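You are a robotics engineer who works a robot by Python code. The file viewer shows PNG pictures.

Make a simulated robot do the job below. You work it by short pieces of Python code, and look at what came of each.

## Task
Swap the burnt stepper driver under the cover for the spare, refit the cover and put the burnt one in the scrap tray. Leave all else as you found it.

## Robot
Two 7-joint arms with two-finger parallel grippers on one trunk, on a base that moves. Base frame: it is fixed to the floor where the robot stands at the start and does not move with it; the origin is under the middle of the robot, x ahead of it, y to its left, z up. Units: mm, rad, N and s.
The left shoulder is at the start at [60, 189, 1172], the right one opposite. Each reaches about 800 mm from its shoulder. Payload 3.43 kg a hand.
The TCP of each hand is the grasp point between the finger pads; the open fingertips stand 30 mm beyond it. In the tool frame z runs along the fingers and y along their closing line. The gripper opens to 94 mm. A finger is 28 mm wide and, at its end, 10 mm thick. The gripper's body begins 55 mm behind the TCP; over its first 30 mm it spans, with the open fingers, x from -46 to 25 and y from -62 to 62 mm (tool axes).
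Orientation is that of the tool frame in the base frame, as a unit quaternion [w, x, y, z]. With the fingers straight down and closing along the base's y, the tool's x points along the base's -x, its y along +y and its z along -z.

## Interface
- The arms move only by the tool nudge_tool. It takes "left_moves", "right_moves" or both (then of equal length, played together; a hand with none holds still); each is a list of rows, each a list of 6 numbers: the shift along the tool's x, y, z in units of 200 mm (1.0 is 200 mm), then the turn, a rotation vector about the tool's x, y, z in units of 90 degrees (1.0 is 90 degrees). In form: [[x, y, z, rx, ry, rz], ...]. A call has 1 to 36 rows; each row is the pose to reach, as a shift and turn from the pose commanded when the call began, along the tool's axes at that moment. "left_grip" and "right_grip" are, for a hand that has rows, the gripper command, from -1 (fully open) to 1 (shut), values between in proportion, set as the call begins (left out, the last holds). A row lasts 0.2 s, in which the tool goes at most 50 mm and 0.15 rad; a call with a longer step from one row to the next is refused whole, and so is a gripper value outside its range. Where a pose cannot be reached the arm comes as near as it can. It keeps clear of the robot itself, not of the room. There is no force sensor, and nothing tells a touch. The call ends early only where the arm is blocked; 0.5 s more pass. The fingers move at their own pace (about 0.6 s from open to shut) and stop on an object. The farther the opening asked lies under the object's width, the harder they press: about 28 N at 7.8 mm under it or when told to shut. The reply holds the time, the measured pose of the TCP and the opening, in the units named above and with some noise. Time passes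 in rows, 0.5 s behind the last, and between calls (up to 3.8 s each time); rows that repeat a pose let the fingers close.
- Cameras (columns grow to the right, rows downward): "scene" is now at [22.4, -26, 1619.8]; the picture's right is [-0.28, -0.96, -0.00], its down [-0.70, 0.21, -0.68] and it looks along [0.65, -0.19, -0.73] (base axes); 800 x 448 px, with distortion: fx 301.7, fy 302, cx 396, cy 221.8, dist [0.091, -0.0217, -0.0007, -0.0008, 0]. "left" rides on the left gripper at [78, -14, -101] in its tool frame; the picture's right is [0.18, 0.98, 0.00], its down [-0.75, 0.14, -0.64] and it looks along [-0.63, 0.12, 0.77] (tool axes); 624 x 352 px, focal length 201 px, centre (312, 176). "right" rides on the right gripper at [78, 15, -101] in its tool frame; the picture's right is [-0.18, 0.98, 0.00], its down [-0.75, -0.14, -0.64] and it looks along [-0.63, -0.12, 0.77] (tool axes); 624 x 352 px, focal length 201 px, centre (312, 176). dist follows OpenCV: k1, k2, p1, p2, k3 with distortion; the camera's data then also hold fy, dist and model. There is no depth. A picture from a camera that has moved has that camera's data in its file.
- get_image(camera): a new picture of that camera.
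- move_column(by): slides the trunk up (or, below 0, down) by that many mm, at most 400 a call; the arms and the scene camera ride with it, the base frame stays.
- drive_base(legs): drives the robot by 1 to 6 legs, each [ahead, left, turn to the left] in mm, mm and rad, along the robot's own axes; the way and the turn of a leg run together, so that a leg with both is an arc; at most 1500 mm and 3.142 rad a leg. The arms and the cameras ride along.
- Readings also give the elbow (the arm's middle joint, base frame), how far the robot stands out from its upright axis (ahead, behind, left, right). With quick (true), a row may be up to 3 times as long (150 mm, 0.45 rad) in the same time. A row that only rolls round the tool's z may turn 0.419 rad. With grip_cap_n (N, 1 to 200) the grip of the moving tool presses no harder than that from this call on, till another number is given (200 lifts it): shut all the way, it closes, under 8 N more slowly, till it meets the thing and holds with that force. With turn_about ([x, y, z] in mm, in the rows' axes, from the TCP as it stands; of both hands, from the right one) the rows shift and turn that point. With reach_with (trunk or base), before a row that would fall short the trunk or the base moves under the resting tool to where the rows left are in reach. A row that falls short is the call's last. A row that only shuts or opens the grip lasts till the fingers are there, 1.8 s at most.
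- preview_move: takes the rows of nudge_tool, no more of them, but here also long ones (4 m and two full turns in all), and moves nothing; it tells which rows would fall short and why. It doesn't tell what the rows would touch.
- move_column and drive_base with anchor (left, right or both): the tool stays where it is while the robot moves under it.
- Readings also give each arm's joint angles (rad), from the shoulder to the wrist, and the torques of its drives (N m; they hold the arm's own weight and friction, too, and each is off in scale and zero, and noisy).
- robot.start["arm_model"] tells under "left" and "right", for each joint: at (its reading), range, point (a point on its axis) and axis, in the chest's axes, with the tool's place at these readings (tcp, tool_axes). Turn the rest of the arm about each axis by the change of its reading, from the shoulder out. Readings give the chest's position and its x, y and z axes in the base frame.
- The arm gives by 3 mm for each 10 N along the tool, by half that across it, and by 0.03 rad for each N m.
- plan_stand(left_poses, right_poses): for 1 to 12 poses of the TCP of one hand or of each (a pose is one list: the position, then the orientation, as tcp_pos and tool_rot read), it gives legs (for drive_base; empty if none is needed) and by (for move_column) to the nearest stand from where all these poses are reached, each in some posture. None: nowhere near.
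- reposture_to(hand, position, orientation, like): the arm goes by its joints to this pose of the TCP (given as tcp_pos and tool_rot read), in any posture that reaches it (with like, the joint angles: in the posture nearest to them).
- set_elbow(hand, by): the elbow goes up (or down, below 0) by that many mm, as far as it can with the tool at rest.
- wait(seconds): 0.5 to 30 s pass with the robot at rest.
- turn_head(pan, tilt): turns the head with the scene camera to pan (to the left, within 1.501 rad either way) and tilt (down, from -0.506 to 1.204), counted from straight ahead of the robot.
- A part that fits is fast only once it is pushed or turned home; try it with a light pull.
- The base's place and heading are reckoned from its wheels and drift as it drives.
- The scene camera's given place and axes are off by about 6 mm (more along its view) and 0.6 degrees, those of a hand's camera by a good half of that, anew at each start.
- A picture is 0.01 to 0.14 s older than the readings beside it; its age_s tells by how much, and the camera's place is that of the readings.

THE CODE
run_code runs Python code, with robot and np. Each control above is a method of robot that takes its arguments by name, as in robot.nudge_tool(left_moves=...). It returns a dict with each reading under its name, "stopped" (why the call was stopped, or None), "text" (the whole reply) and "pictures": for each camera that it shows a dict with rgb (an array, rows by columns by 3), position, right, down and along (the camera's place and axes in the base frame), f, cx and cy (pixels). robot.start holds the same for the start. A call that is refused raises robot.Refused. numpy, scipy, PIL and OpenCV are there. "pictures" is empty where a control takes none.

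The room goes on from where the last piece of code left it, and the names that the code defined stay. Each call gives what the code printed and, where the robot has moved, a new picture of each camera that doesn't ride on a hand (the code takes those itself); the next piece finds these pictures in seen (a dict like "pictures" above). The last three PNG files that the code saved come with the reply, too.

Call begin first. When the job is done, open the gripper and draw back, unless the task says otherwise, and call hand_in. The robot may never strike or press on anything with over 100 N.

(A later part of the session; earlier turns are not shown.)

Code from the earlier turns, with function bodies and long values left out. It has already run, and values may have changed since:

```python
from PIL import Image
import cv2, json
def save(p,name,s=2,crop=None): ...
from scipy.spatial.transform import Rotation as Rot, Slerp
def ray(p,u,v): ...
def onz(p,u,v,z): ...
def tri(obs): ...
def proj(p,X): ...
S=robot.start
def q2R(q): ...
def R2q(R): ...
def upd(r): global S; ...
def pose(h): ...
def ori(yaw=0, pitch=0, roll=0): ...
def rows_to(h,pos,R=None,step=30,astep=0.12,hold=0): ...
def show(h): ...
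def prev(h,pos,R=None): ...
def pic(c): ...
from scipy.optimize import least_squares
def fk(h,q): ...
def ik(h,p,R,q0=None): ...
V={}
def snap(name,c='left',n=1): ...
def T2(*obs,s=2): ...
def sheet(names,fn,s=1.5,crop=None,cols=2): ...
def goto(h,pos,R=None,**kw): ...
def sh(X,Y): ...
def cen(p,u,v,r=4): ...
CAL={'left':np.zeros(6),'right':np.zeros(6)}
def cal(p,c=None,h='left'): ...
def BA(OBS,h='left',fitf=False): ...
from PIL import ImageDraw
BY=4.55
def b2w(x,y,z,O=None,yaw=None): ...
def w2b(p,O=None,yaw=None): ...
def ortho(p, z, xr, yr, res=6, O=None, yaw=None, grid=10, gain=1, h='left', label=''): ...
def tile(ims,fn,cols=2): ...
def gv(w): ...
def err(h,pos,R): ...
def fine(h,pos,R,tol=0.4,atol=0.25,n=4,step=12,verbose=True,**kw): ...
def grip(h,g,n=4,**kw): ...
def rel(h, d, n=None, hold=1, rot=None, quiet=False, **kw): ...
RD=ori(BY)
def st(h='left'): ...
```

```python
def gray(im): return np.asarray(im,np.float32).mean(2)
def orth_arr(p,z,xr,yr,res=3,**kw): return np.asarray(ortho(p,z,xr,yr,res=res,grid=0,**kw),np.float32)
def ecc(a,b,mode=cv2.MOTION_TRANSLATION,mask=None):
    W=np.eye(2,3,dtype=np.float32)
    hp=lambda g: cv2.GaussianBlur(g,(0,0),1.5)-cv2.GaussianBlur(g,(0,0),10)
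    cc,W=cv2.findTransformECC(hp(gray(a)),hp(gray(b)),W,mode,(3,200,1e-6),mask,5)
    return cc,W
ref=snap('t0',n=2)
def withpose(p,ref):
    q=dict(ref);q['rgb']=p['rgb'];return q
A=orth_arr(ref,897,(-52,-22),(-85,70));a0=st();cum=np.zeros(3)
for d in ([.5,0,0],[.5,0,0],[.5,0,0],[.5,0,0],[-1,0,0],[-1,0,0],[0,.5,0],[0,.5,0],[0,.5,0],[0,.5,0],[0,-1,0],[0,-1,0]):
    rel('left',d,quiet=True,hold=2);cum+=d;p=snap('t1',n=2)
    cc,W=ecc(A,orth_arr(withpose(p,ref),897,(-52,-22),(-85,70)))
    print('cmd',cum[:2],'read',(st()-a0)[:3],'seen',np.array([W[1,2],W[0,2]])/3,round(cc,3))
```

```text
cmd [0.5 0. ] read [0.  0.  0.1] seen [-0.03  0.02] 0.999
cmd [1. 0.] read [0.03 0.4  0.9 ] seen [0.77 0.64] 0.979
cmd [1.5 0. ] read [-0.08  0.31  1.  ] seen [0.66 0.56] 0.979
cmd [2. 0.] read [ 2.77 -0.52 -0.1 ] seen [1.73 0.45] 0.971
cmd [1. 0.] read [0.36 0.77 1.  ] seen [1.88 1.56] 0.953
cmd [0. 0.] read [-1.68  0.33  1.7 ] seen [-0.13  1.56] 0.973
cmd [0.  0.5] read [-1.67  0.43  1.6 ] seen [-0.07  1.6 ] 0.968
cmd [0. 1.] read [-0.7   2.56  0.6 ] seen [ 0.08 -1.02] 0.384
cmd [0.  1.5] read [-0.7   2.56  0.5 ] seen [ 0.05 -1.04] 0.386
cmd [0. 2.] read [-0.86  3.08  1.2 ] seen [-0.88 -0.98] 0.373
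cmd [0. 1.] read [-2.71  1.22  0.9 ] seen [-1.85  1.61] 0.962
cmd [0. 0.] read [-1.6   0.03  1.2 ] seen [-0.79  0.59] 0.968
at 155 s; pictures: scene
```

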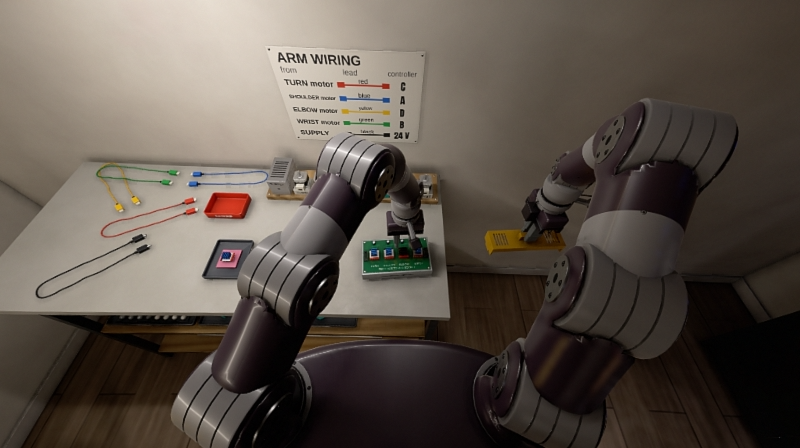

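```python
from scipy.ndimage import map_coordinates, gaussian_filter
ZB=897.3
def feat(p,s=0.8):
    g=np.asarray(p['rgb'],float)[...,[0,2]].mean(2)
    a=gaussian_filter(g,s)-gaussian_filter(g,4)
    return a/np.sqrt(gaussian_filter(a*a,8)+4)
class Tracker:
    def __init__(s,ref,regions,h='left',z=ZB,step=0.8,O=None,yaw=None):
        s.h=h;s.ref=ref;s.O=O;s.yaw=yaw;pts=[]
        for xr,yr in regions:
            X,Y=np.meshgrid(np.arange(*xr,step),np.arange(*yr,step));pts.append(b2w(X.ravel(),Y.ravel(),np.full(X.size,z),O,yaw).T)
        s.W=np.concatenate(pts);uv=proj(cal(ref,h=h),s.W)
        ok=(uv[:,0]>3)&(uv[:,0]<620)&(uv[:,1]>3)&(uv[:,1]<348);s.W=s.W[ok];s.uv=uv[ok]
        s.T={sg:map_coordinates(feat(ref,sg),s.uv.T[::-1],order=1) for sg in (2.0,0.8)}
        q=cal(ref,h=h);M=np.stack([q['right'],q['down'],q['along']],1);p,R=ref['tcp']
        s.tcp_c=M.T@(p-q['position']);s.R_c=M.T@R.as_matrix()
    def __call__(s,p,tip=45,verbose=True):
        q0=cal(p,h=s.h);M0=np.stack([q0['right'],q0['down'],q0['along']],1);C=s.W.mean(0)
        def cam(x):
            R=Rot.from_rotvec(np.radians(x[3:])).as_matrix();q=dict(q0)
            q['position']=C+R@(q0['position']-C)+x[:3];q['right'],q['down'],q['along']=(R@M0).T;return q
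        x=np.zeros(6)
        uv=proj(q0,s.W);ok=(uv[:,0]>6)&(uv[:,0]<617)&(uv[:,1]>6)&(uv[:,1]<345);W=s.W[ok]
        F=feat(p,2.0);best=None
        for dx in np.arange(-4,4.1,1):
            for dy in np.arange(-4,4.1,1):
                c=np.mean(map_coordinates(F,proj(cam(np.array([dx,dy,0,0,0,0.])),W[::3]).T[::-1],order=1)*s.T[2.0][ok][::3])
                if best is None or c>best[0]: best=(c,dx,dy)
        x[:2]=best[1:]
        for sg in (2.0,0.8):
            F=feat(p,sg);T=s.T[sg][ok]
            def f(x): return np.r_[map_coordinates(F,proj(cam(x),W).T[::-1],order=1)-T,x[3:]/0.15*1.2,x[:3]/1.0*0.5]
            r=least_squares(f,x+1e-3,loss='soft_l1',f_scale=0.5,diff_step=None,x_scale=[1,1,1,.3,.3,.3],max_nfev=30);x=r.x
        cc=np.corrcoef(map_coordinates(F,proj(cam(x),W).T[::-1],order=1),T)[0,1]
        q=cam(x);M=np.stack([q['right'],q['down'],q['along']],1)
        P_=q['position']+M@s.tcp_c;R_=Rot.from_matrix(M@s.R_c)
        # raw (uncalibrated-equivalent) camera for later use
        p['cam']=q;p['est']=(P_,R_)
        pt=P_+R_.apply([0,0,tip])
        if verbose: print('   track tip',w2b(pt,s.O,s.yaw),'rot',np.degrees((R_*s.ref['tcp'][1].inv()).as_rotvec()),'cc',round(cc,3),'corr',x)
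        return w2b(pt,s.O,s.yaw),R_,cc
TR=Tracker(snap('t0',n=3),[((-50,-22),(-85,75))])
TR(V['t0'])
for by in (-2,-2,-5,-5,2,12):
    upd(robot.move_column(by=by));print(by,st());TR(snap('t1',n=2))
for d in (-2,-2,-5,-5,2,12):
    rel('left',[0,0,d],quiet=True,hold=2);print('arm',d,st());TR(snap('t1',n=2))
```

```text
track tip [  1.06 -21.54 942.7 ] rot [-0.  0.  0.] cc 1.0 corr [ 0. -0. -0. -0.  0.  0.]
-2 [  0.3  -22.38 984.9    0.    -0.11   0.26]
   track tip [  1.21 -21.49 940.64] rot [ 0.01 -0.05  0.01] cc 0.953 corr [ 0.39  0.54 -1.27 -0.04  0.02  0.09]
-2 [  1.14 -20.64 984.5    0.    -0.11   0.26]
   track tip [  1.05 -21.44 939.13] rot [-0.02 -0.12 -0.02] cc 0.983 corr [ 0.32  2.66 -0.57  0.09 -0.01  0.13]
-5 [  1.22 -20.95 979.2    0.    -0.11   0.26]
   track tip [  1.36 -21.55 933.87] rot [-0.02  0.07  0.01] cc 0.964 corr [ 0.82  0.71 -0.17 -0.05  0.01  0.06]
-5 [  1.09 -21.24 973.7    0.    -0.11   0.26]
   track tip [  1.23 -21.51 928.71] rot [ 0.04 -0.01  0.02] cc 0.964 corr [ 0.62  0.9  -1.44 -0.06 -0.    0.1 ]
2 [  1.89 -21.3  975.1    0.    -0.11   0.26]
   track tip [  1.21 -21.37 930.86] rot [-0.03  0.   -0.  ] cc 0.968 corr [ 0.55  1.78  0.14 -0.05  0.01  0.11]
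12 [  2.13 -22.03 989.2    0.    -0.11   0.26]
   track tip [  1.14 -22.25 942.75] rot [ 0.    0.01 -0.  ] cc 0.99 corr [ 0.41  0.24  0.83 -0.04 -0.    0.09]
arm -2 [  0.17 -21.47 984.7    0.    -0.11   0.26]
   track tip [  0.97 -21.97 940.62] rot [ 0.04 -0.02  0.02] cc 0.977 corr [-0.62  1.62 -0.43 -0.    0.    0.02]
arm -2 [  0.51 -22.2  985.1    0.    -0.11   0.26]
   track tip [  1.01 -21.83 938.7 ] rot [-0.08  0.02 -0.  ] cc 0.956 corr [1.04 1.77 1.05 0.01 0.02 0.02]
arm -5 [ -0.62 -22.61 978.9    0.    -0.11   0.26]
   track tip [  1.05 -21.96 933.72] rot [-0.01 -0.04 -0.01] cc 0.973 corr [ 0.2   1.78  0.16 -0.01 -0.    0.02]
arm -5 [  0.43 -20.79 974.3    0.    -0.11   0.26]
   track tip [  0.94 -21.91 928.77] rot [-0.03  0.02 -0.01] cc 0.969 corr [-0.64  0.5   0.19 -0.03 -0.    0.01]
arm 2 [  1.35 -21.76 975.9    0.    -0.11   0.26]
   track tip [  0.8  -21.87 930.16] rot [-0.05 -0.07  0.  ] cc 0.963 corr [ 0.23  1.65  0.66 -0.05  0.    0.09]
arm 12 [  2.42 -22.15 987.8    0.    -0.11   0.26]
   track tip [  2.03 -21.19 942.18] rot [ 0.08 -0.12  0.04] cc 0.976 corr [-0.48  1.25 -0.29  0.02  0.    0.03]
at 164 s; pictures: scene
```

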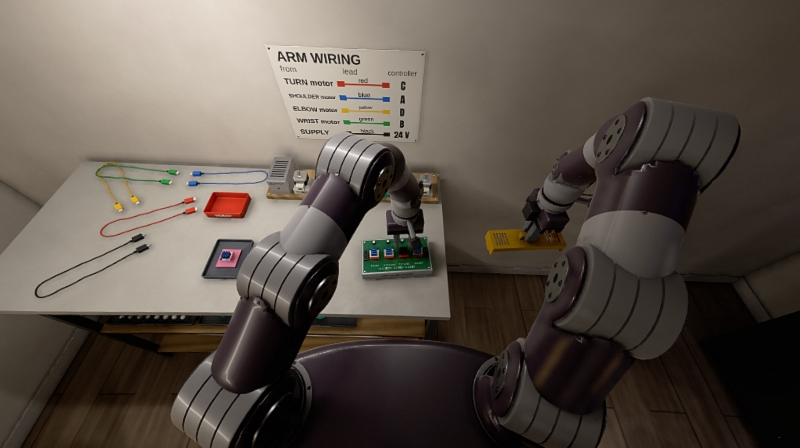

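```python
L=[];RR=[]
for n,p in V.items():
    if p.get('tcp') is not None and n[0] in 'cdest' and n[:2]!='sc' and not n.endswith('g'):
        pos,R=p['tcp'];L.append(R.inv().apply(p['position']-pos));RR.append(R.as_matrix().T@np.stack([p['right'],p['down'],p['along']],1))
L=np.array(L);print(L.mean(0),L.std(0),len(L));Mc=Rot.from_matrix(RR).mean();print(Mc.as_matrix().T, np.degrees((Rot.from_matrix(RR)*Mc.inv()).as_rotvec()).std(0))
CAMT=np.array([78,-14.4,-101.])
camtool=cal({'position':CAMT,'right':Mc.as_matrix()[:,0],'down':Mc.as_matrix()[:,1],'along':Mc.as_matrix()[:,2],'f':201.3,'cx':312,'cy':176})
print(camtool['position'])
def overlay(p,segs,q,crop,s,gain=1.4):
    im=Image.fromarray((255*(np.asarray(p['rgb'])/255)**(1/gain)).astype(np.uint8)).crop(crop);im=im.resize((im.width*s,im.height*s),Image.BICUBIC);d=ImageDraw.Draw(im)
    for pts,col in segs:
        uv=(proj(q,np.array(pts,float))-crop[:2]+.5)*s-.5;d.line([tuple(a) for a in uv],fill=col)
    return im
g=S['left_finger_gap']/2
segs=[([[14,sg*g,0],[14,sg*g,30],[-14,sg*g,30],[-14,sg*g,0]],'red') for sg in (1,-1)]+[([[14,sg*g,30],[14,sg*(g+10),30]],'red') for sg in (1,-1)]
p=snap('t1',n=3)
a=overlay(p,segs,camtool,(260,90,370,200),7)
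g=47
segs=[([[14,sg*g,0],[14,sg*g,30],[-14,sg*g,30],[-14,sg*g,0]],'red') for sg in (1,-1)]+[([[14,sg*g,30],[14,sg*(g+10),30]],'red') for sg in (1,-1)]
b=overlay(V['e1'],segs,camtool,(200,100,420,210),7)
a.save('a.png');b.save('b.png')
```

```text
[  77.05  -14.51 -100.76] [0.68 0.9  0.85] 26
[[ 0.18  0.98 -0.  ]
 [-0.75  0.14 -0.64]
 [-0.63  0.12  0.77]] [0.09 0.07 0.09]
[  80.97  -12.68 -105.  ]
at 164 s; pictures: a.png, b.png
```

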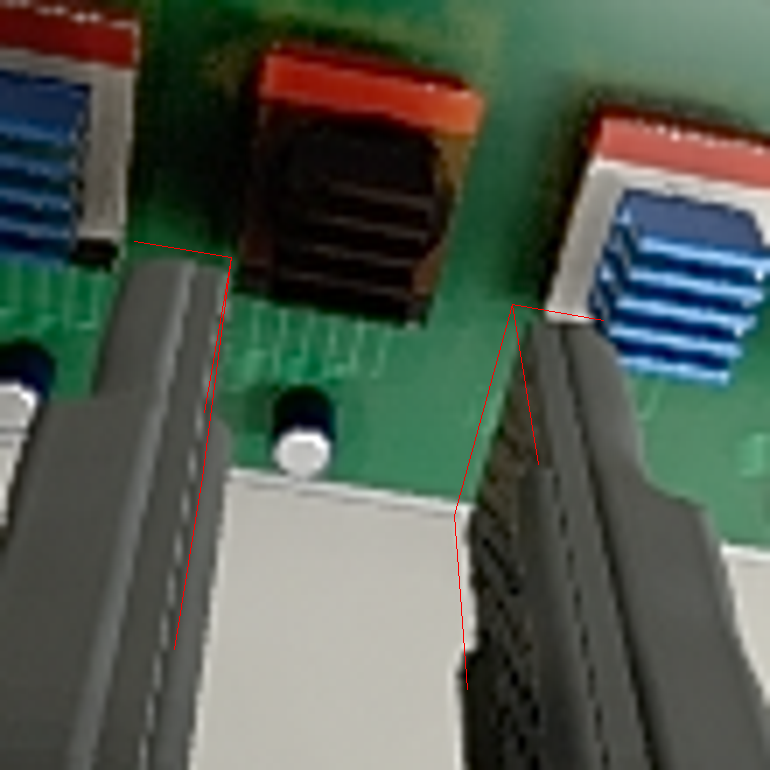

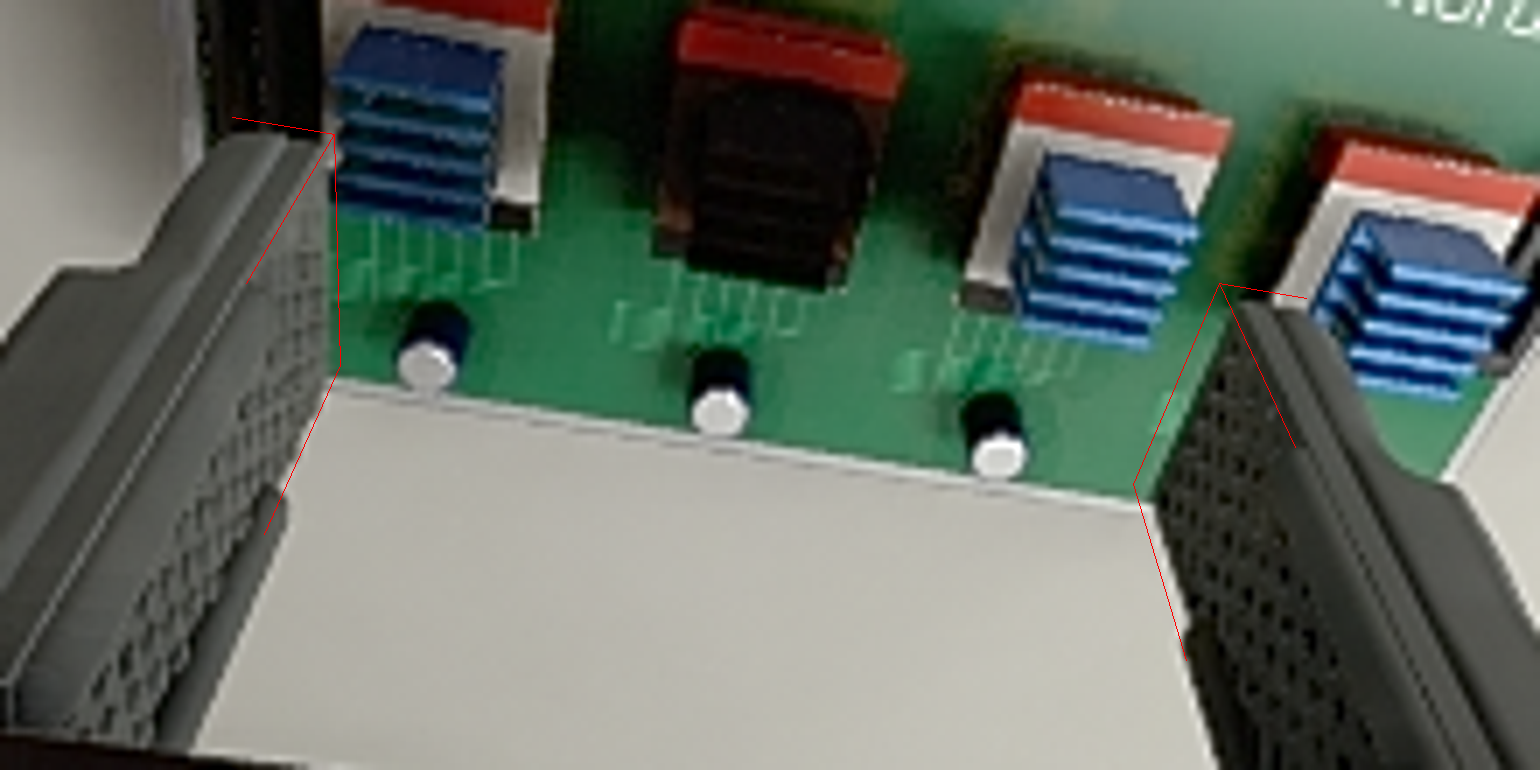

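```python
camtool['position']=camtool['position']+np.array([0.3,-0.5,0])
MT=np.stack([camtool['right'],camtool['down'],camtool['along']],1)
def setmount(T): T.tcp_c=MT.T@(-camtool['position']);T.R_c=MT.T
setmount(TR)
def tortho(p,*a,**k):
    # ortho with the tracked camera
    q=dict(p['cam']);q['rgb']=p['rgb'];sv=CAL['left'];CAL['left']=np.zeros(6)
    try: return ortho(q,*a,**k)
    finally: CAL['left']=sv
TR(snap('t1',n=3),tip=30)
TR(V['e1'],tip=30);TR(V['e0'],tip=30)
tile([tortho(V[n],z,(-25,25),(-45,45),res=8,gain=1.6,grid=5,label=f'{n} {z}') for z in (911,927) for n in ['t1','e1']],'a.png',2)
p=V['t1'];print((p['est'][1]*RD.inv()).as_rotvec(degrees=True))
```

```text
track tip [  3.34 -19.4  956.98] rot [ 0.15 -0.06  0.03] cc 0.976 corr [-0.48  1.25 -0.3   0.01  0.    0.03]
   track tip [  0.79 -19.51 952.3 ] rot [-0.01  0.03  0.11] cc 0.951 corr [ 0.11  2.78  0.15 -0.06  0.01  0.18]
   track tip [  3.62   0.6  982.39] rot [-0.39  0.03 -0.43] cc 0.949 corr [-0.22  2.07 -0.11 -0.02  0.02  0.09]
[ 0.15 -0.17  0.3 ]
at 164 s; pictures: a.png
```

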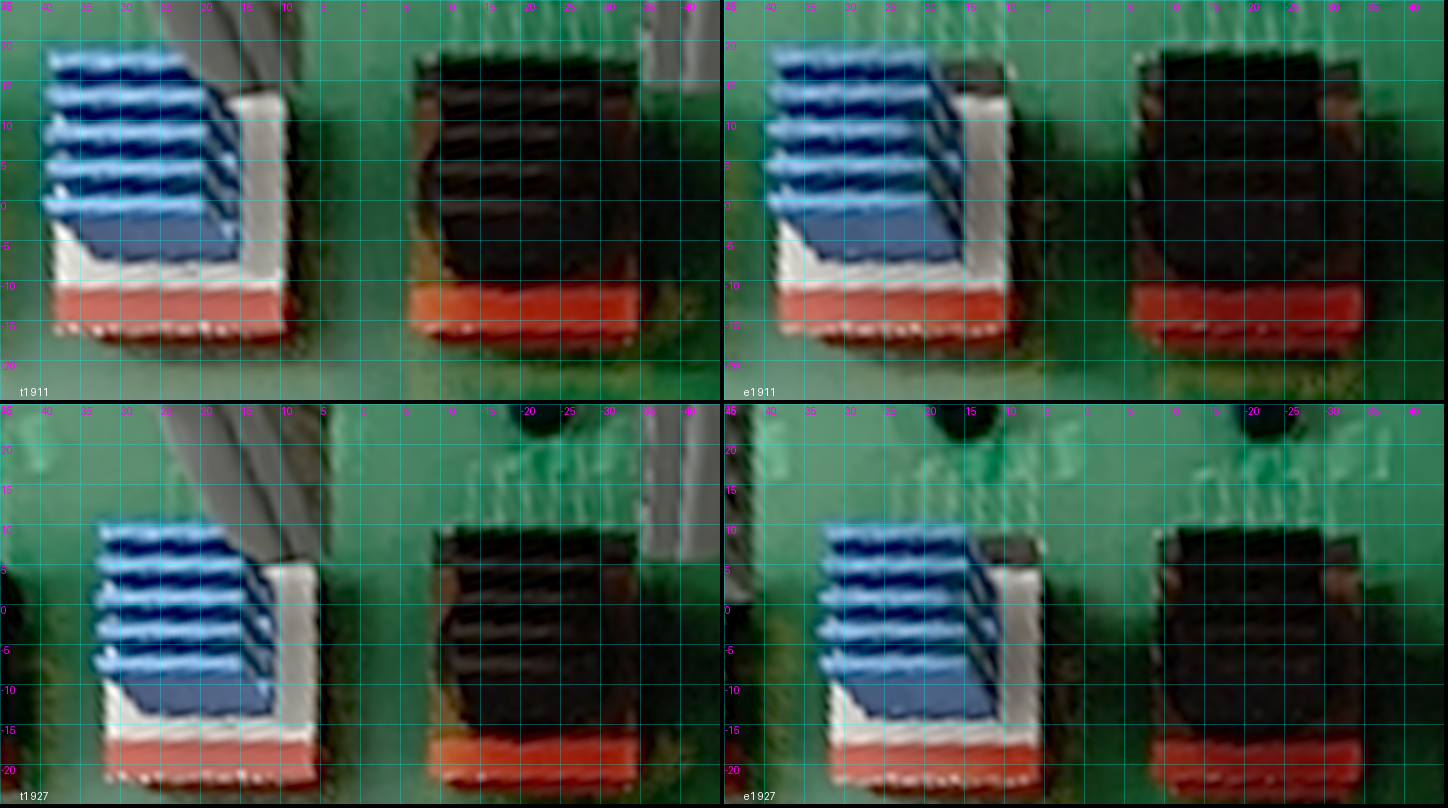

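```python
def look(T=None,name='t1',n=2,tip=30,Rt=None,verbose=True):
    T=T or TR;p=snap(name,T.h,n=n);pt,R,cc=T(p,tip=tip,verbose=False)
    a=(R*(RD if Rt is None else Rt).inv()).as_rotvec(degrees=True)
    if verbose: print('  tip',pt,'rot',a,'cc',round(cc,2),'gap',S[T.h+'_finger_gap'],'tq',S[T.h+'_joint torques'][:6])
    return pt,a,cc
def servo(tgt,T=None,Rt=None,tol=0.25,atol=0.25,n=5,gain=1,zt=None,tip=30):
    T=T or TR
    for i in range(n+1):
        pt,a,cc=look(T,Rt=Rt,tip=tip)
        assert cc>0.6,'tracking lost'
        e=np.array(tgt)-pt
        if (np.abs(e[:2]).max()<tol and abs(e[2])<(zt or 0.7) and np.abs(a).max()<atol) or i==n: break
        d=Rot.from_euler('z',BY if T.yaw is None else T.yaw,degrees=True).apply(e)*gain
        rel(T.h,d,rot=(-a if np.abs(a).max()>=atol else None),quiet=True,hold=2,turn_about=[0,0,tip])
    return pt
servo([0.4,-20.4,935])
p=snap('f0',n=3);TR(p);save(p,'a.png',7,(255,85,375,200))
```

```text
tip [  3.34 -19.4  956.99] rot [ 0.15 -0.17  0.3 ] cc 0.98 gap 29.9 tq [-0.19, -15.15, -9.99, -3.9, 0.05, 0.03]
  tip [ -1.44 -21.66 935.74] rot [-0.35 -0.11 -0.24] cc 0.95 gap 29.9 tq [0.15, -15.65, -9.38, -3.39, 0.18, -0.09]
  tip [  0.28 -20.38 935.76] rot [ 0.22  0.13 -0.18] cc 0.97 gap 29.9 tq [-0.28, -15.1, -9.67, -3.85, 0.02, 0.04]
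  tip [  0.32 -19.48 933.81] rot [ 0.13  0.08 -0.22] cc 0.95 gap 29.9 tq [0.1, -16.02, -9.65, -3.43, 0.08, -0.05]
  tip [  0.73 -21.2  935.71] rot [ 0.17 -0.04 -0.22] cc 0.95 gap 29.9 tq [0.02, -15.59, -9.53, -3.73, 0.1, -0.04]
  tip [  0.76 -20.07 934.73] rot [ 0.13  0.01 -0.22] cc 0.96 gap 29.9 tq [0.05, -15.72, -9.61, -3.86, 0.05, -0.01]
   track tip [  0.76 -20.04 919.73] rot [ 0.13  0.13 -0.49] cc 0.959 corr [-1.33  1.72 -0.53 -0.05 -0.01  0.18]
at 168 s; pictures: scene, a.png
```

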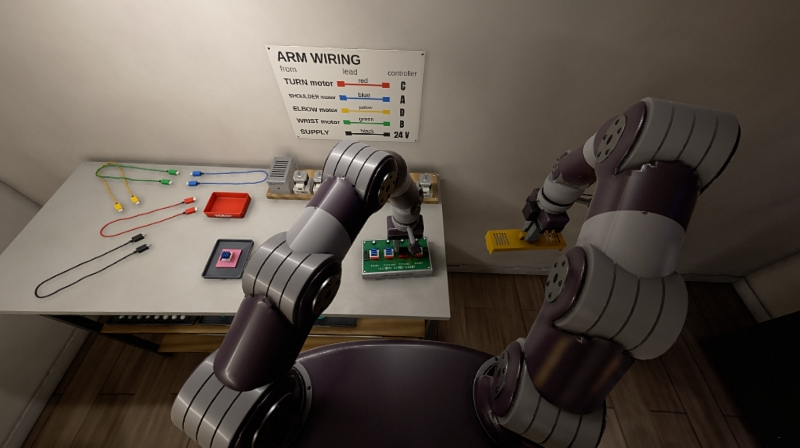

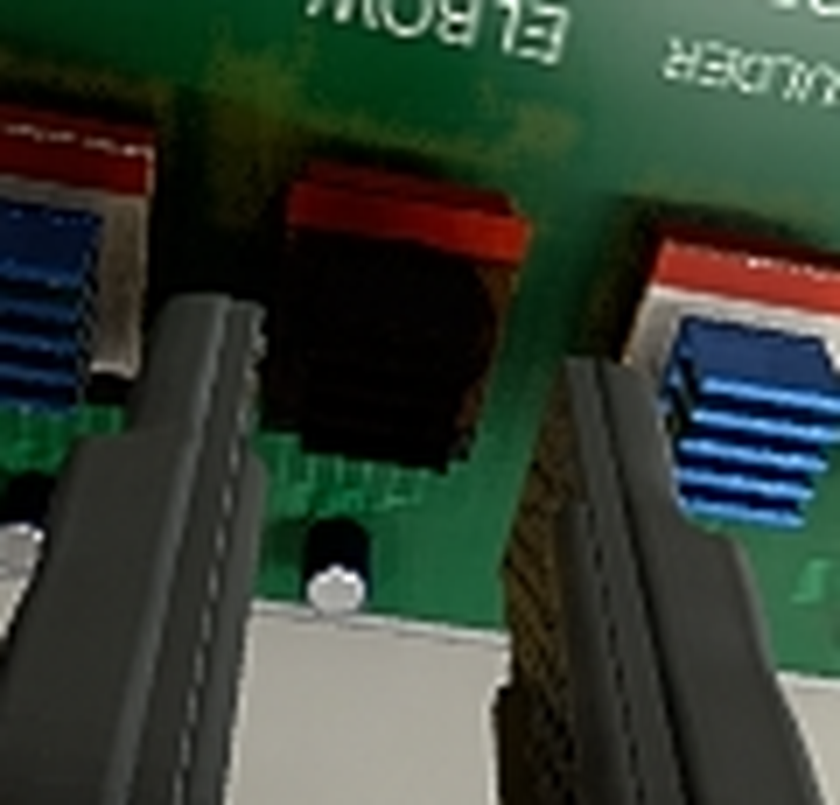

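```python
rel('left',[0,0,-10],n=3,hold=2,quiet=True);look()
rel('left',[0,0,-10],n=3,hold=2,quiet=True);pt,a,cc=look(name='f1',n=3)
save(V['f1'],'a.png',7,(255,85,375,200))
```

```text
tip [  0.16 -20.33 924.27] rot [ 0.18  0.07 -0.23] cc 0.96 gap 29.9 tq [0.18, -15.99, -9.51, -3.33, 0.08, -0.01]
  tip [  0.06 -20.7  915.06] rot [ 0.19 -0.   -0.22] cc 0.94 gap 29.9 tq [0.14, -16.09, -9.55, -3.25, 0.11, -0.09]
at 170 s; pictures: scene, a.png
```

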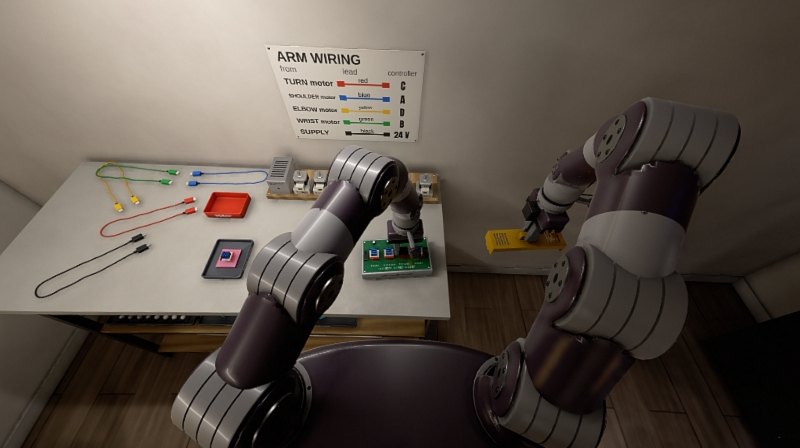

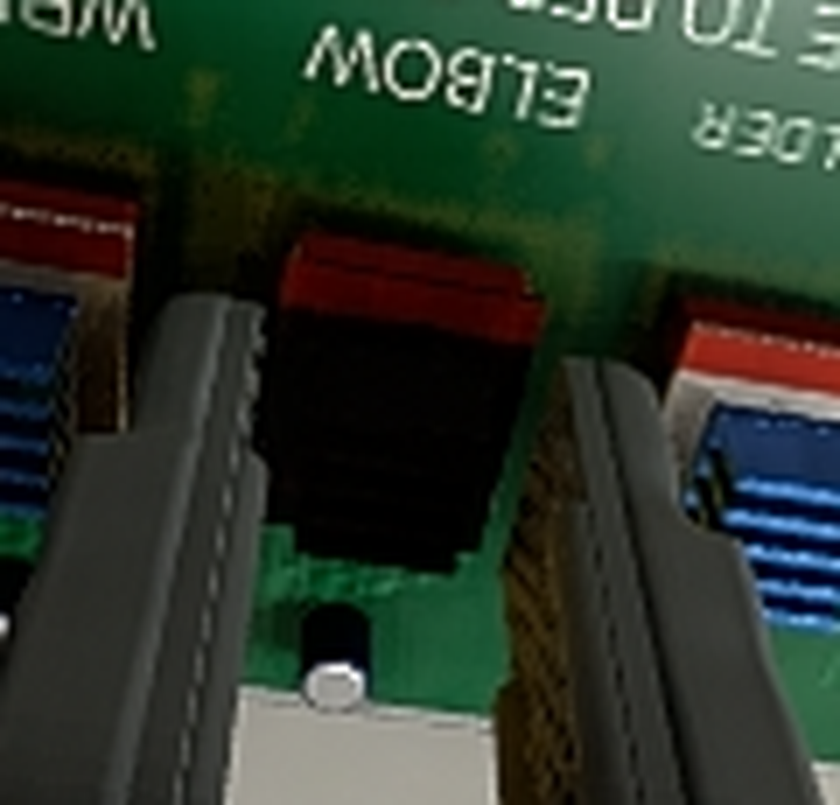

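```python
grip('left',1,n=6)
SEAT=look(name='seat',n=4)
for i in range(3):
    rel('left',[0,0,3],n=2,hold=2,quiet=True);look(name=f'u{i}',n=3)
for n in ['seat','u0','u1','u2']:
    V[n+'g']=dict(V[n]);V[n+'g']['rgb']=255*(V[n]['rgb']/255)**0.65
sheet(['seatg','u0g','u1g','u2g'],'a.png',6,(255,85,375,185))
```

```text
left t 171.7 pos [ 674.4 -445.4  945.7] yaw,pitch,roll [ 4.47 -0.11  0.  ] gap 17.0
  tip [  0.02 -20.53 915.16] rot [-0.04  0.06 -0.04] cc 0.94 gap 17.0 tq [0.28, -15.92, -9.62, -3.65, 0.18, -0.01]
  tip [  0.05 -20.5  915.11] rot [-0.1   0.11 -0.03] cc 0.94 gap 17.0 tq [1.56, -17.34, -10.88, -3.91, -0.15, 0.37]
  tip [  0.31 -20.25 920.06] rot [-0.05  0.14  0.22] cc 0.95 gap 17.0 tq [0.21, -16.0, -9.53, -3.35, 0.09, -0.08]
  tip [  0.47 -20.28 923.81] rot [0.01 0.12 0.22] cc 0.96 gap 17.0 tq [0.11, -15.25, -9.73, -3.77, 0.08, -0.03]
at 174 s; pictures: scene, a.png
```

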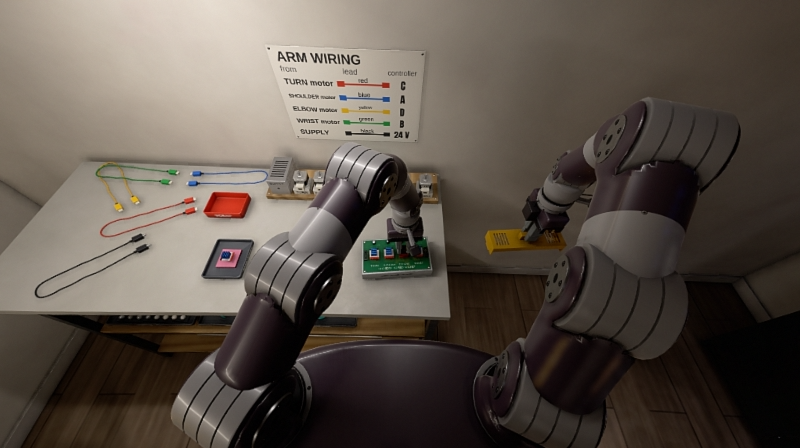

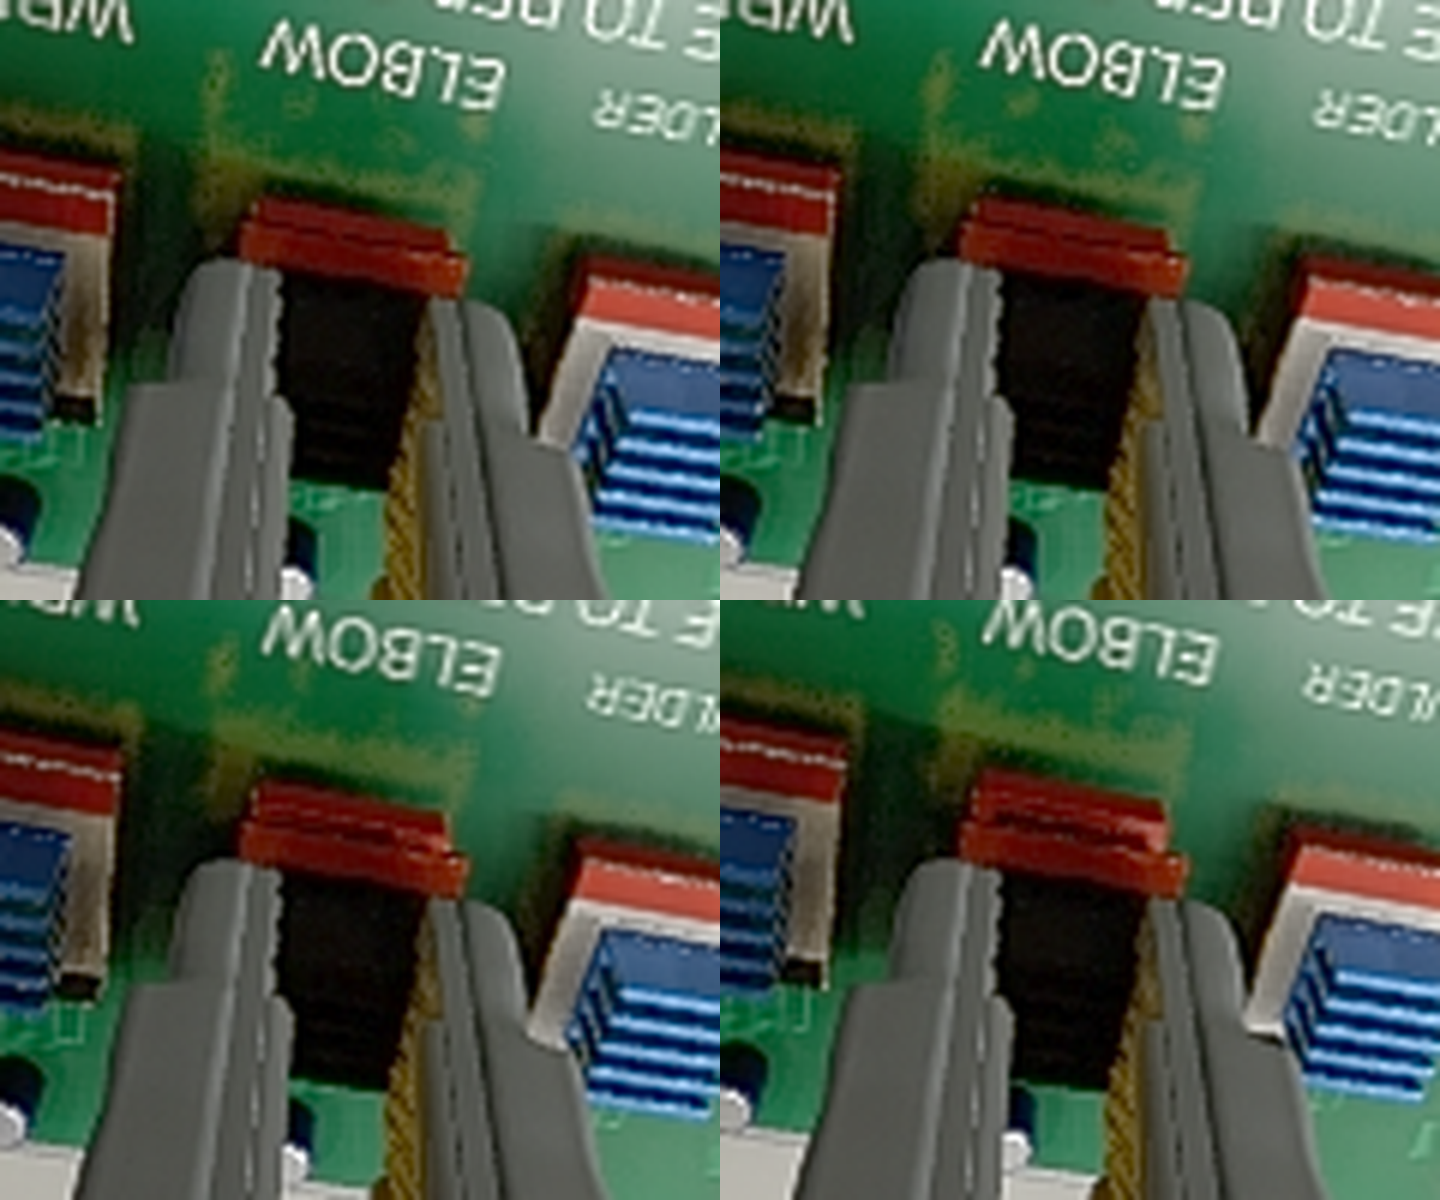

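```python
for i,dz in ((3,4),(4,6),(5,25)):
    rel('left',[0,0,dz],hold=2,quiet=True);look(name=f'u{i}',n=3)
rel('left',[30,0,10],hold=2,quiet=True);look(name='u6',n=3)
def G(n,g=0.65):
    V[n+'g']=dict(V[n]);V[n+'g']['rgb']=255*(V[n]['rgb']/255)**g;return n+'g'
sheet([G(n) for n in ['u3','u4','u5','u6']],'a.png',6,(255,65,375,185))
tile([tortho(V['u6'],z,(-25,25),(-45,5),res=12,gain=1.6,grid=5,label=f'{z}') for z in (906,909)],'b.png',2)
```

```text
tip [  0.54 -20.25 926.84] rot [-0.01  0.22  0.21] cc 0.96 gap 17.0 tq [0.04, -15.18, -9.68, -3.9, 0.08, 0.03]
  tip [  0.61 -20.14 932.88] rot [-0.02  0.23  0.21] cc 0.96 gap 17.0 tq [0.01, -15.41, -9.78, -3.9, 0.09, 0.04]
  tip [  0.71 -20.17 958.07] rot [-0.03  0.27  0.19] cc 0.96 gap 17.0 tq [0.53, -14.9, -9.84, -4.01, 0.13, -0.02]
  tip [ 30.69 -21.09 968.46] rot [-0.03  0.13  0.23] cc 0.66 gap 17.0 tq [-0.4, -16.37, -10.02, -3.88, 0.01, -0.1]
at 178 s; pictures: scene, a.png, b.png
```

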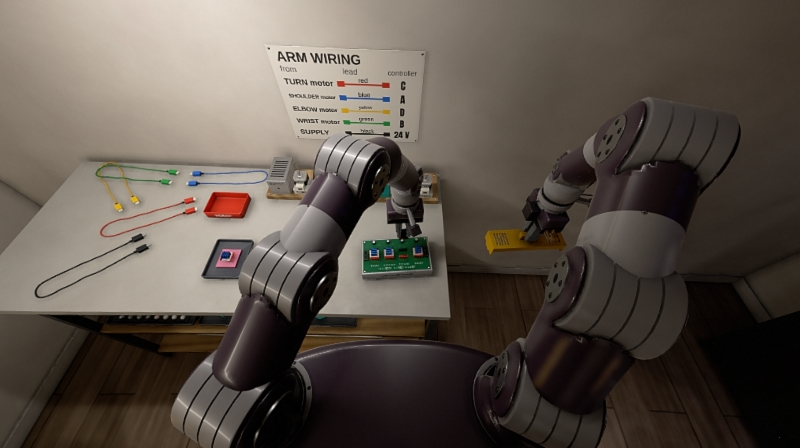

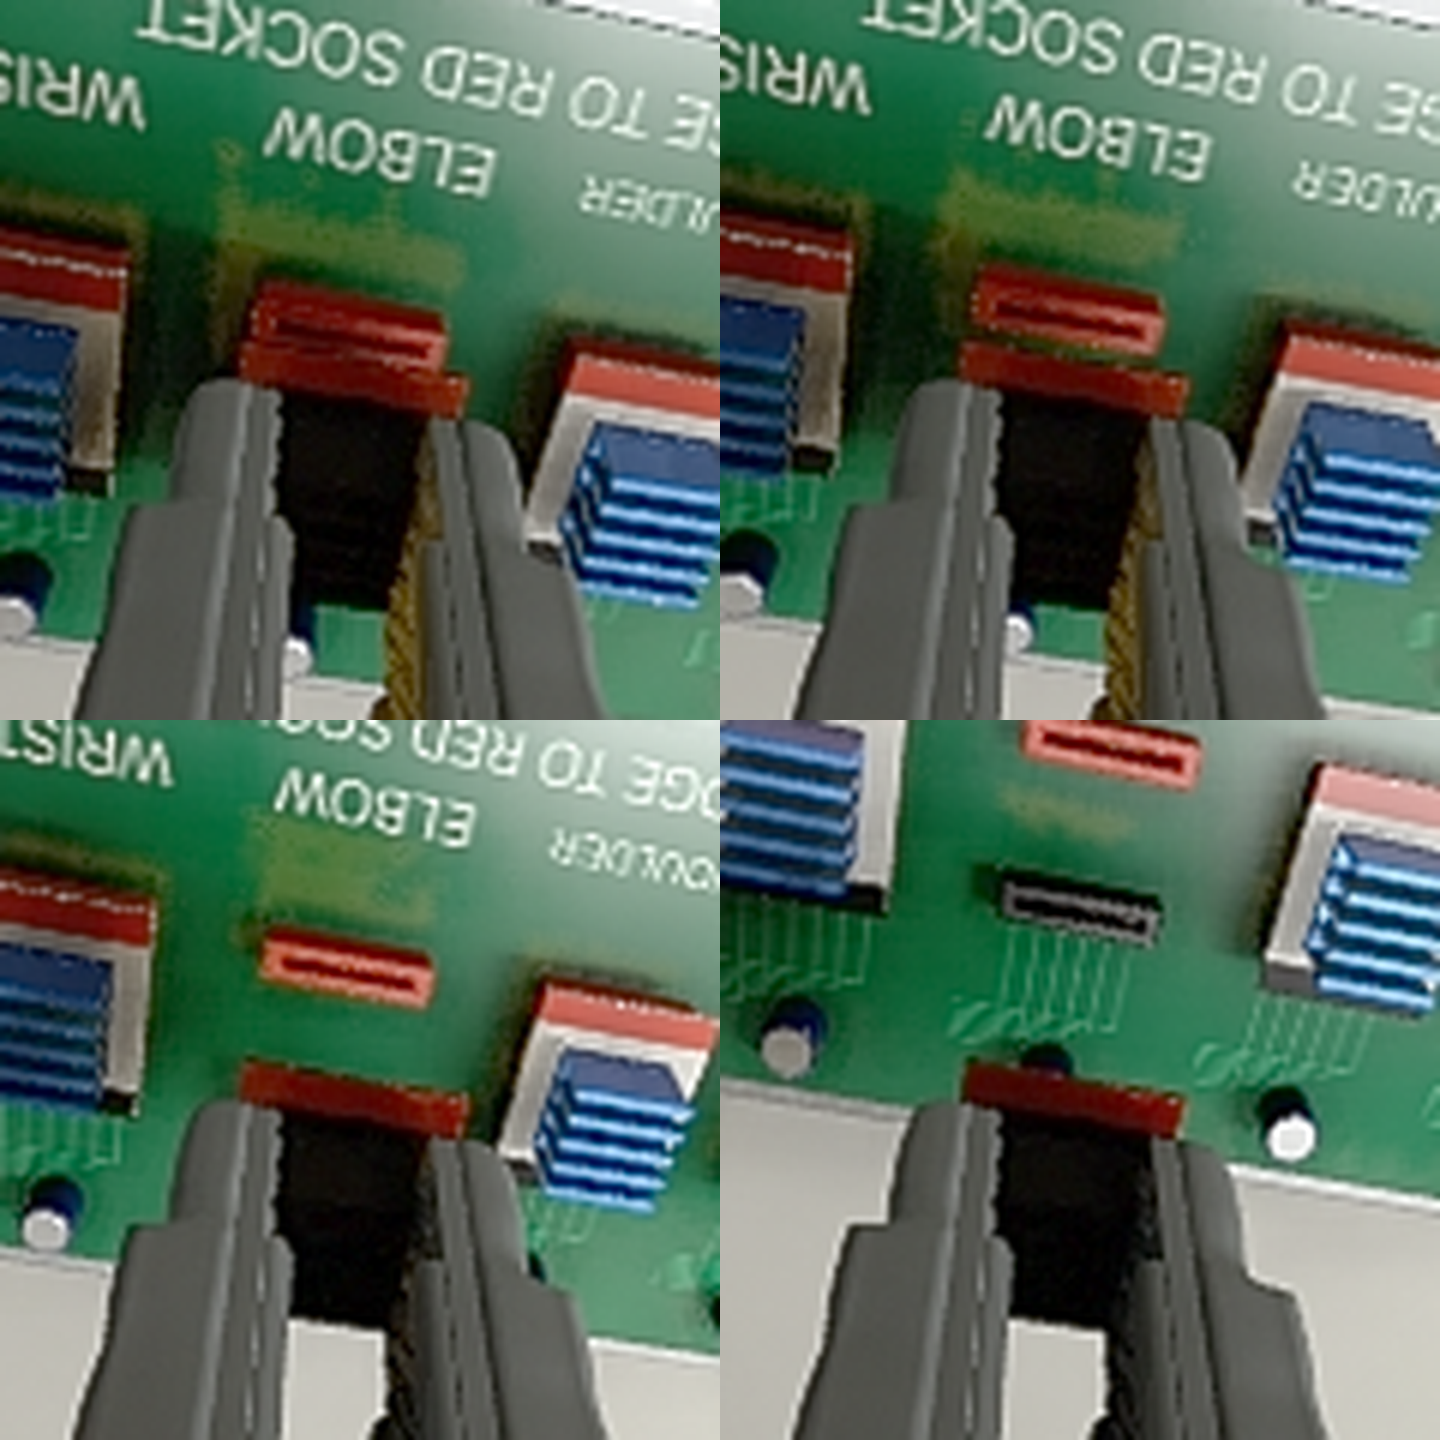

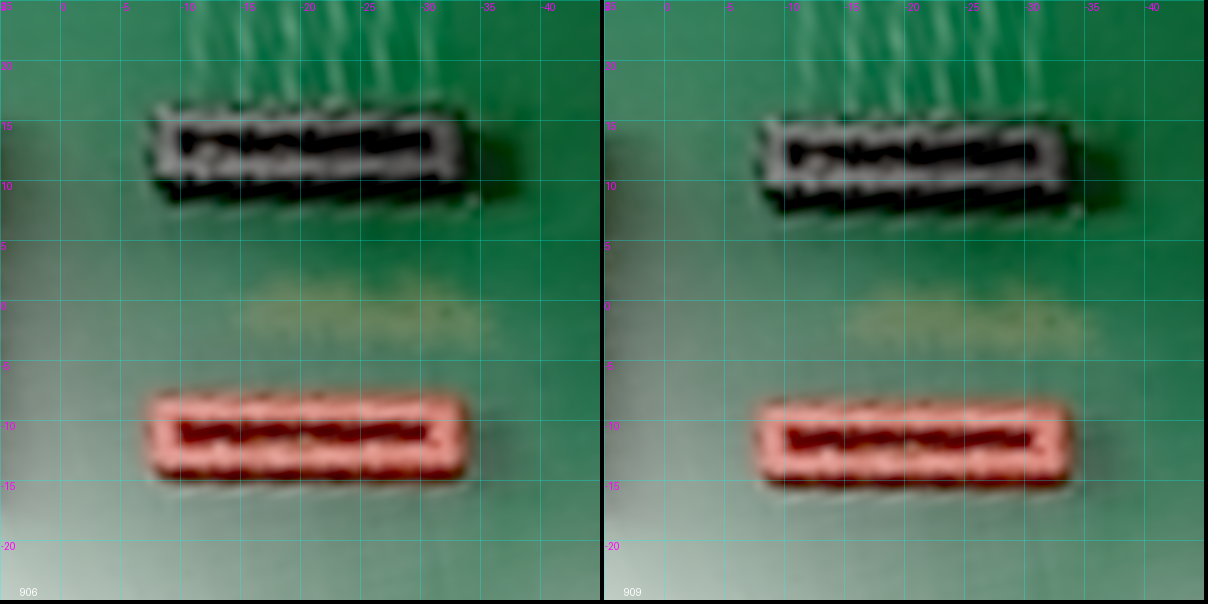

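```python
def tric(obs): return tri([(cal(V[n]),u,v) for n,(u,v) in obs])
print('table corner',tric([('d1',sh(958,265)),('d6',sh(80,315)),('d8',sh(160,757)),('d0',sh(168,329))]))
rel('left',[-30,0,25],hold=0,quiet=True)
goto('left',[640,-180,1000],ori(0),step=30)
goto('left',[640,-180,950],ori(0),step=15,hold=2)
snap('burnt_hand',n=4)
save(V['burnt_hand'],'a.png',2)
```

```text
table corner (array([ 495.55, -579.01,  858.86]), [1.19, 1.11, 0.84, 0.39])
left t 181.9 pos [ 640.3 -180.1  998.7] yaw,pitch,roll [ 0.   -0.34  0.11] gap 17.0
left t 184.0 pos [ 642.2 -179.8  949.7] yaw,pitch,roll [-0.11  0.   -0.34] gap 17.0
at 184 s; pictures: scene, a.png
```

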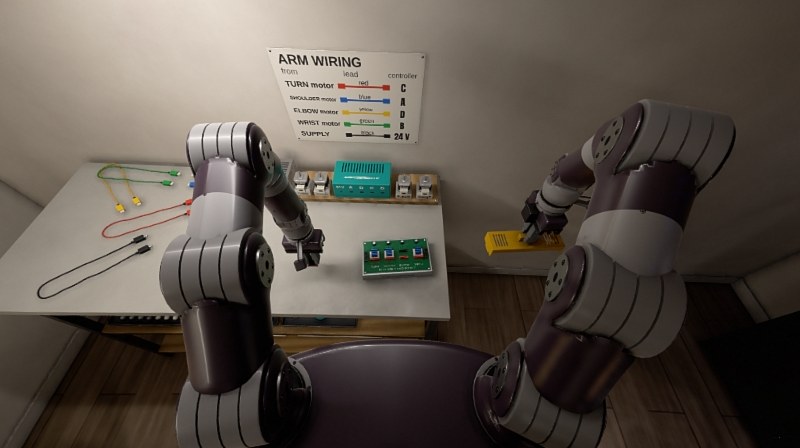

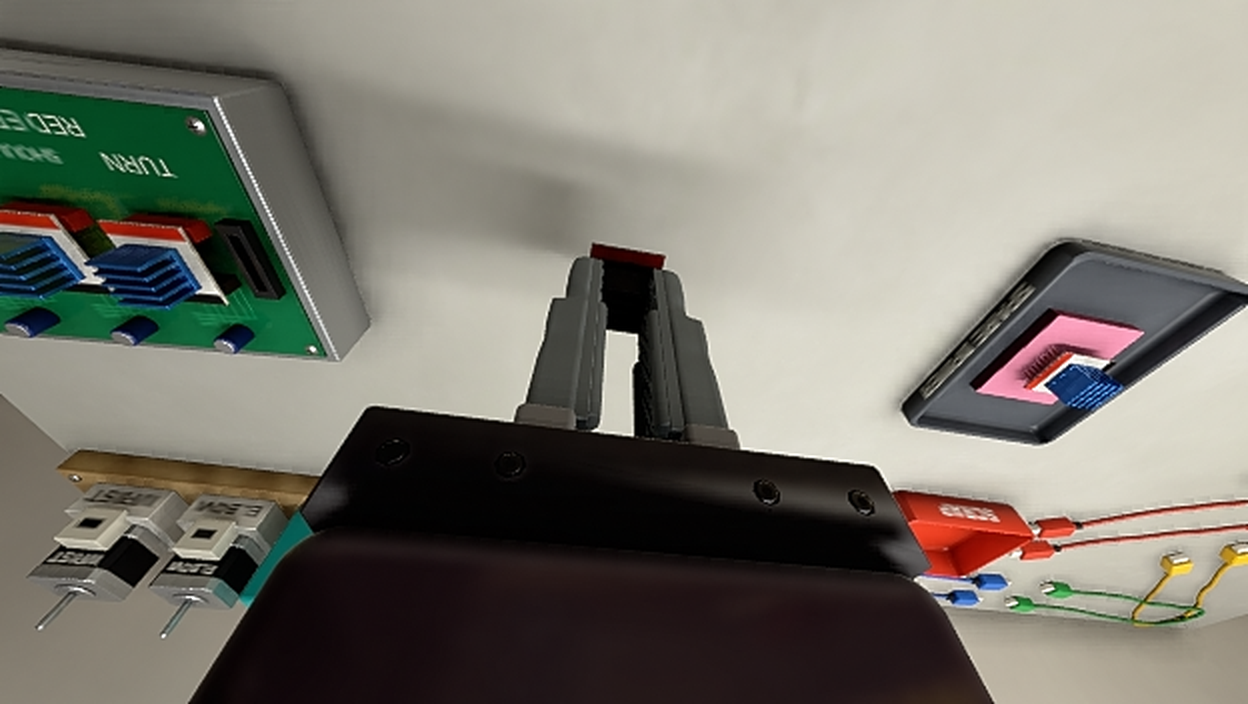

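```python
goto('left',[640,-180,914],ori(0),step=10,hold=2)
rel('left',[0,0,-2],hold=2)
t0=np.array(S['left_joint torques'])
for i in range(8):
    rel('left',[0,0,-1.5],hold=2,quiet=True)
    dt=np.array(S['left_joint torques'])-t0;print(S['left_tcp_pos'],dt)
    if dt[1]+dt[2]>1.8: break
snap('park',n=2);save(V['park'],'a.png',6,(255,85,375,185))
```

```text
left t 185.3 pos [ 642.8 -183.9  914.7] yaw,pitch,roll [-0.    0.46  0.23] gap 17.0
left t 186.0 pos [ 639.8 -182.7  913.7] yaw,pitch,roll [-0.    0.46  0.23] gap 17.0
    tq [0.15, -13.92, -8.05, -1.98, 0.06, 0.01, 0.13]
[640.4, -181.9, 911.6] [-0.18 -0.07 -0.11  0.12 -0.07 -0.06  0.05]
[640.1, -182.5, 910.2] [-0.15 -0.09  0.1   0.19  0.01 -0.04 -0.01]
[640.2, -181.7, 907.3] [ 0.05 -0.07  0.17  0.32 -0.08 -0.04  0.05]
[639.9, -183.3, 905.9] [ 0.03 -0.36  0.13  0.11  0.03 -0.08 -0.01]
[639.9, -183.0, 905.6] [-0.08  1.29  0.58 -0.01 -0.01 -0.11 -0.03]
at 190 s; pictures: scene, a.png
```

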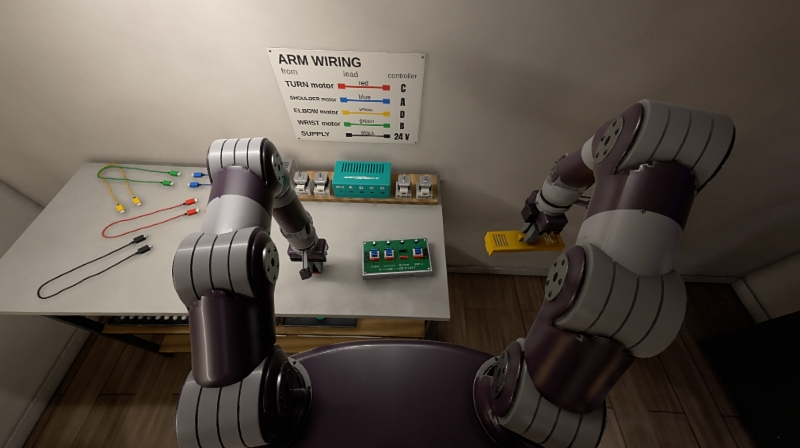

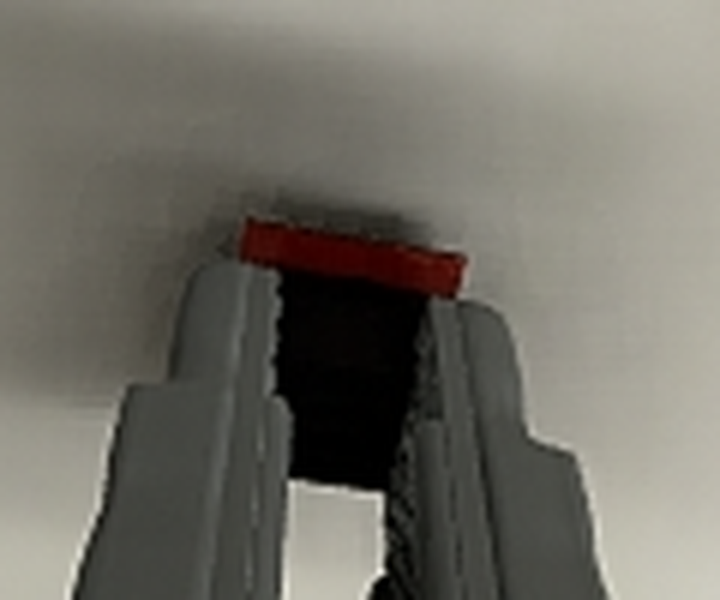

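```python
PARK=pose('left')
grip('left',gv(34),n=5)
snap('park1',n=2)
rel('left',[0,0,30],hold=1);snap('park2',n=2)
rel('left',[0,0,50],hold=0)
goto('left',[650,75,975],ori(0),step=35,hold=3,grip=gv(60));snap('s1',n=3)
goto('left',[650,75,965],ori(45),step=35,hold=3);snap('s2',n=3)
goto('left',[650,75,960],ori(90),step=35,hold=3);snap('s3',n=3)
sheet([G(n,0.8) for n in ['park2','s1','s2','s3']],'a.png',4,(220,50,420,200))
```

```text
left t 190.9 pos [ 640.8 -181.4  903.5] yaw,pitch,roll [-0.23  0.23  0.23] gap 33.5
left t 192.1 pos [ 639.1 -182.9  934.9] yaw,pitch,roll [-0.23  0.46  0.12] gap 33.5
    tq [0.44, -13.44, -8.26, -2.5, 0.17, 0.03, 0.11]
left t 193.5 pos [ 639.9 -182.1  985.4] yaw,pitch,roll [-0.23  0.34  0.12] gap 33.5
    tq [-0.07, -12.62, -8.71, -2.97, 0.04, 0.02, 0.17]
left t 196.4 pos [652.5  77.3 973.8] yaw,pitch,roll [ 0.11 -0.   -0.23] gap 60.0
left t 198.4 pos [648.6  73.3 963.8] yaw,pitch,roll [45.18 -0.06  0.15] gap 60.0
left t 200.5 pos [647.2  74.8 960.4] yaw,pitch,roll [90.   -0.08 -0.24] gap 60.0
at 201 s; pictures: scene, a.png
```

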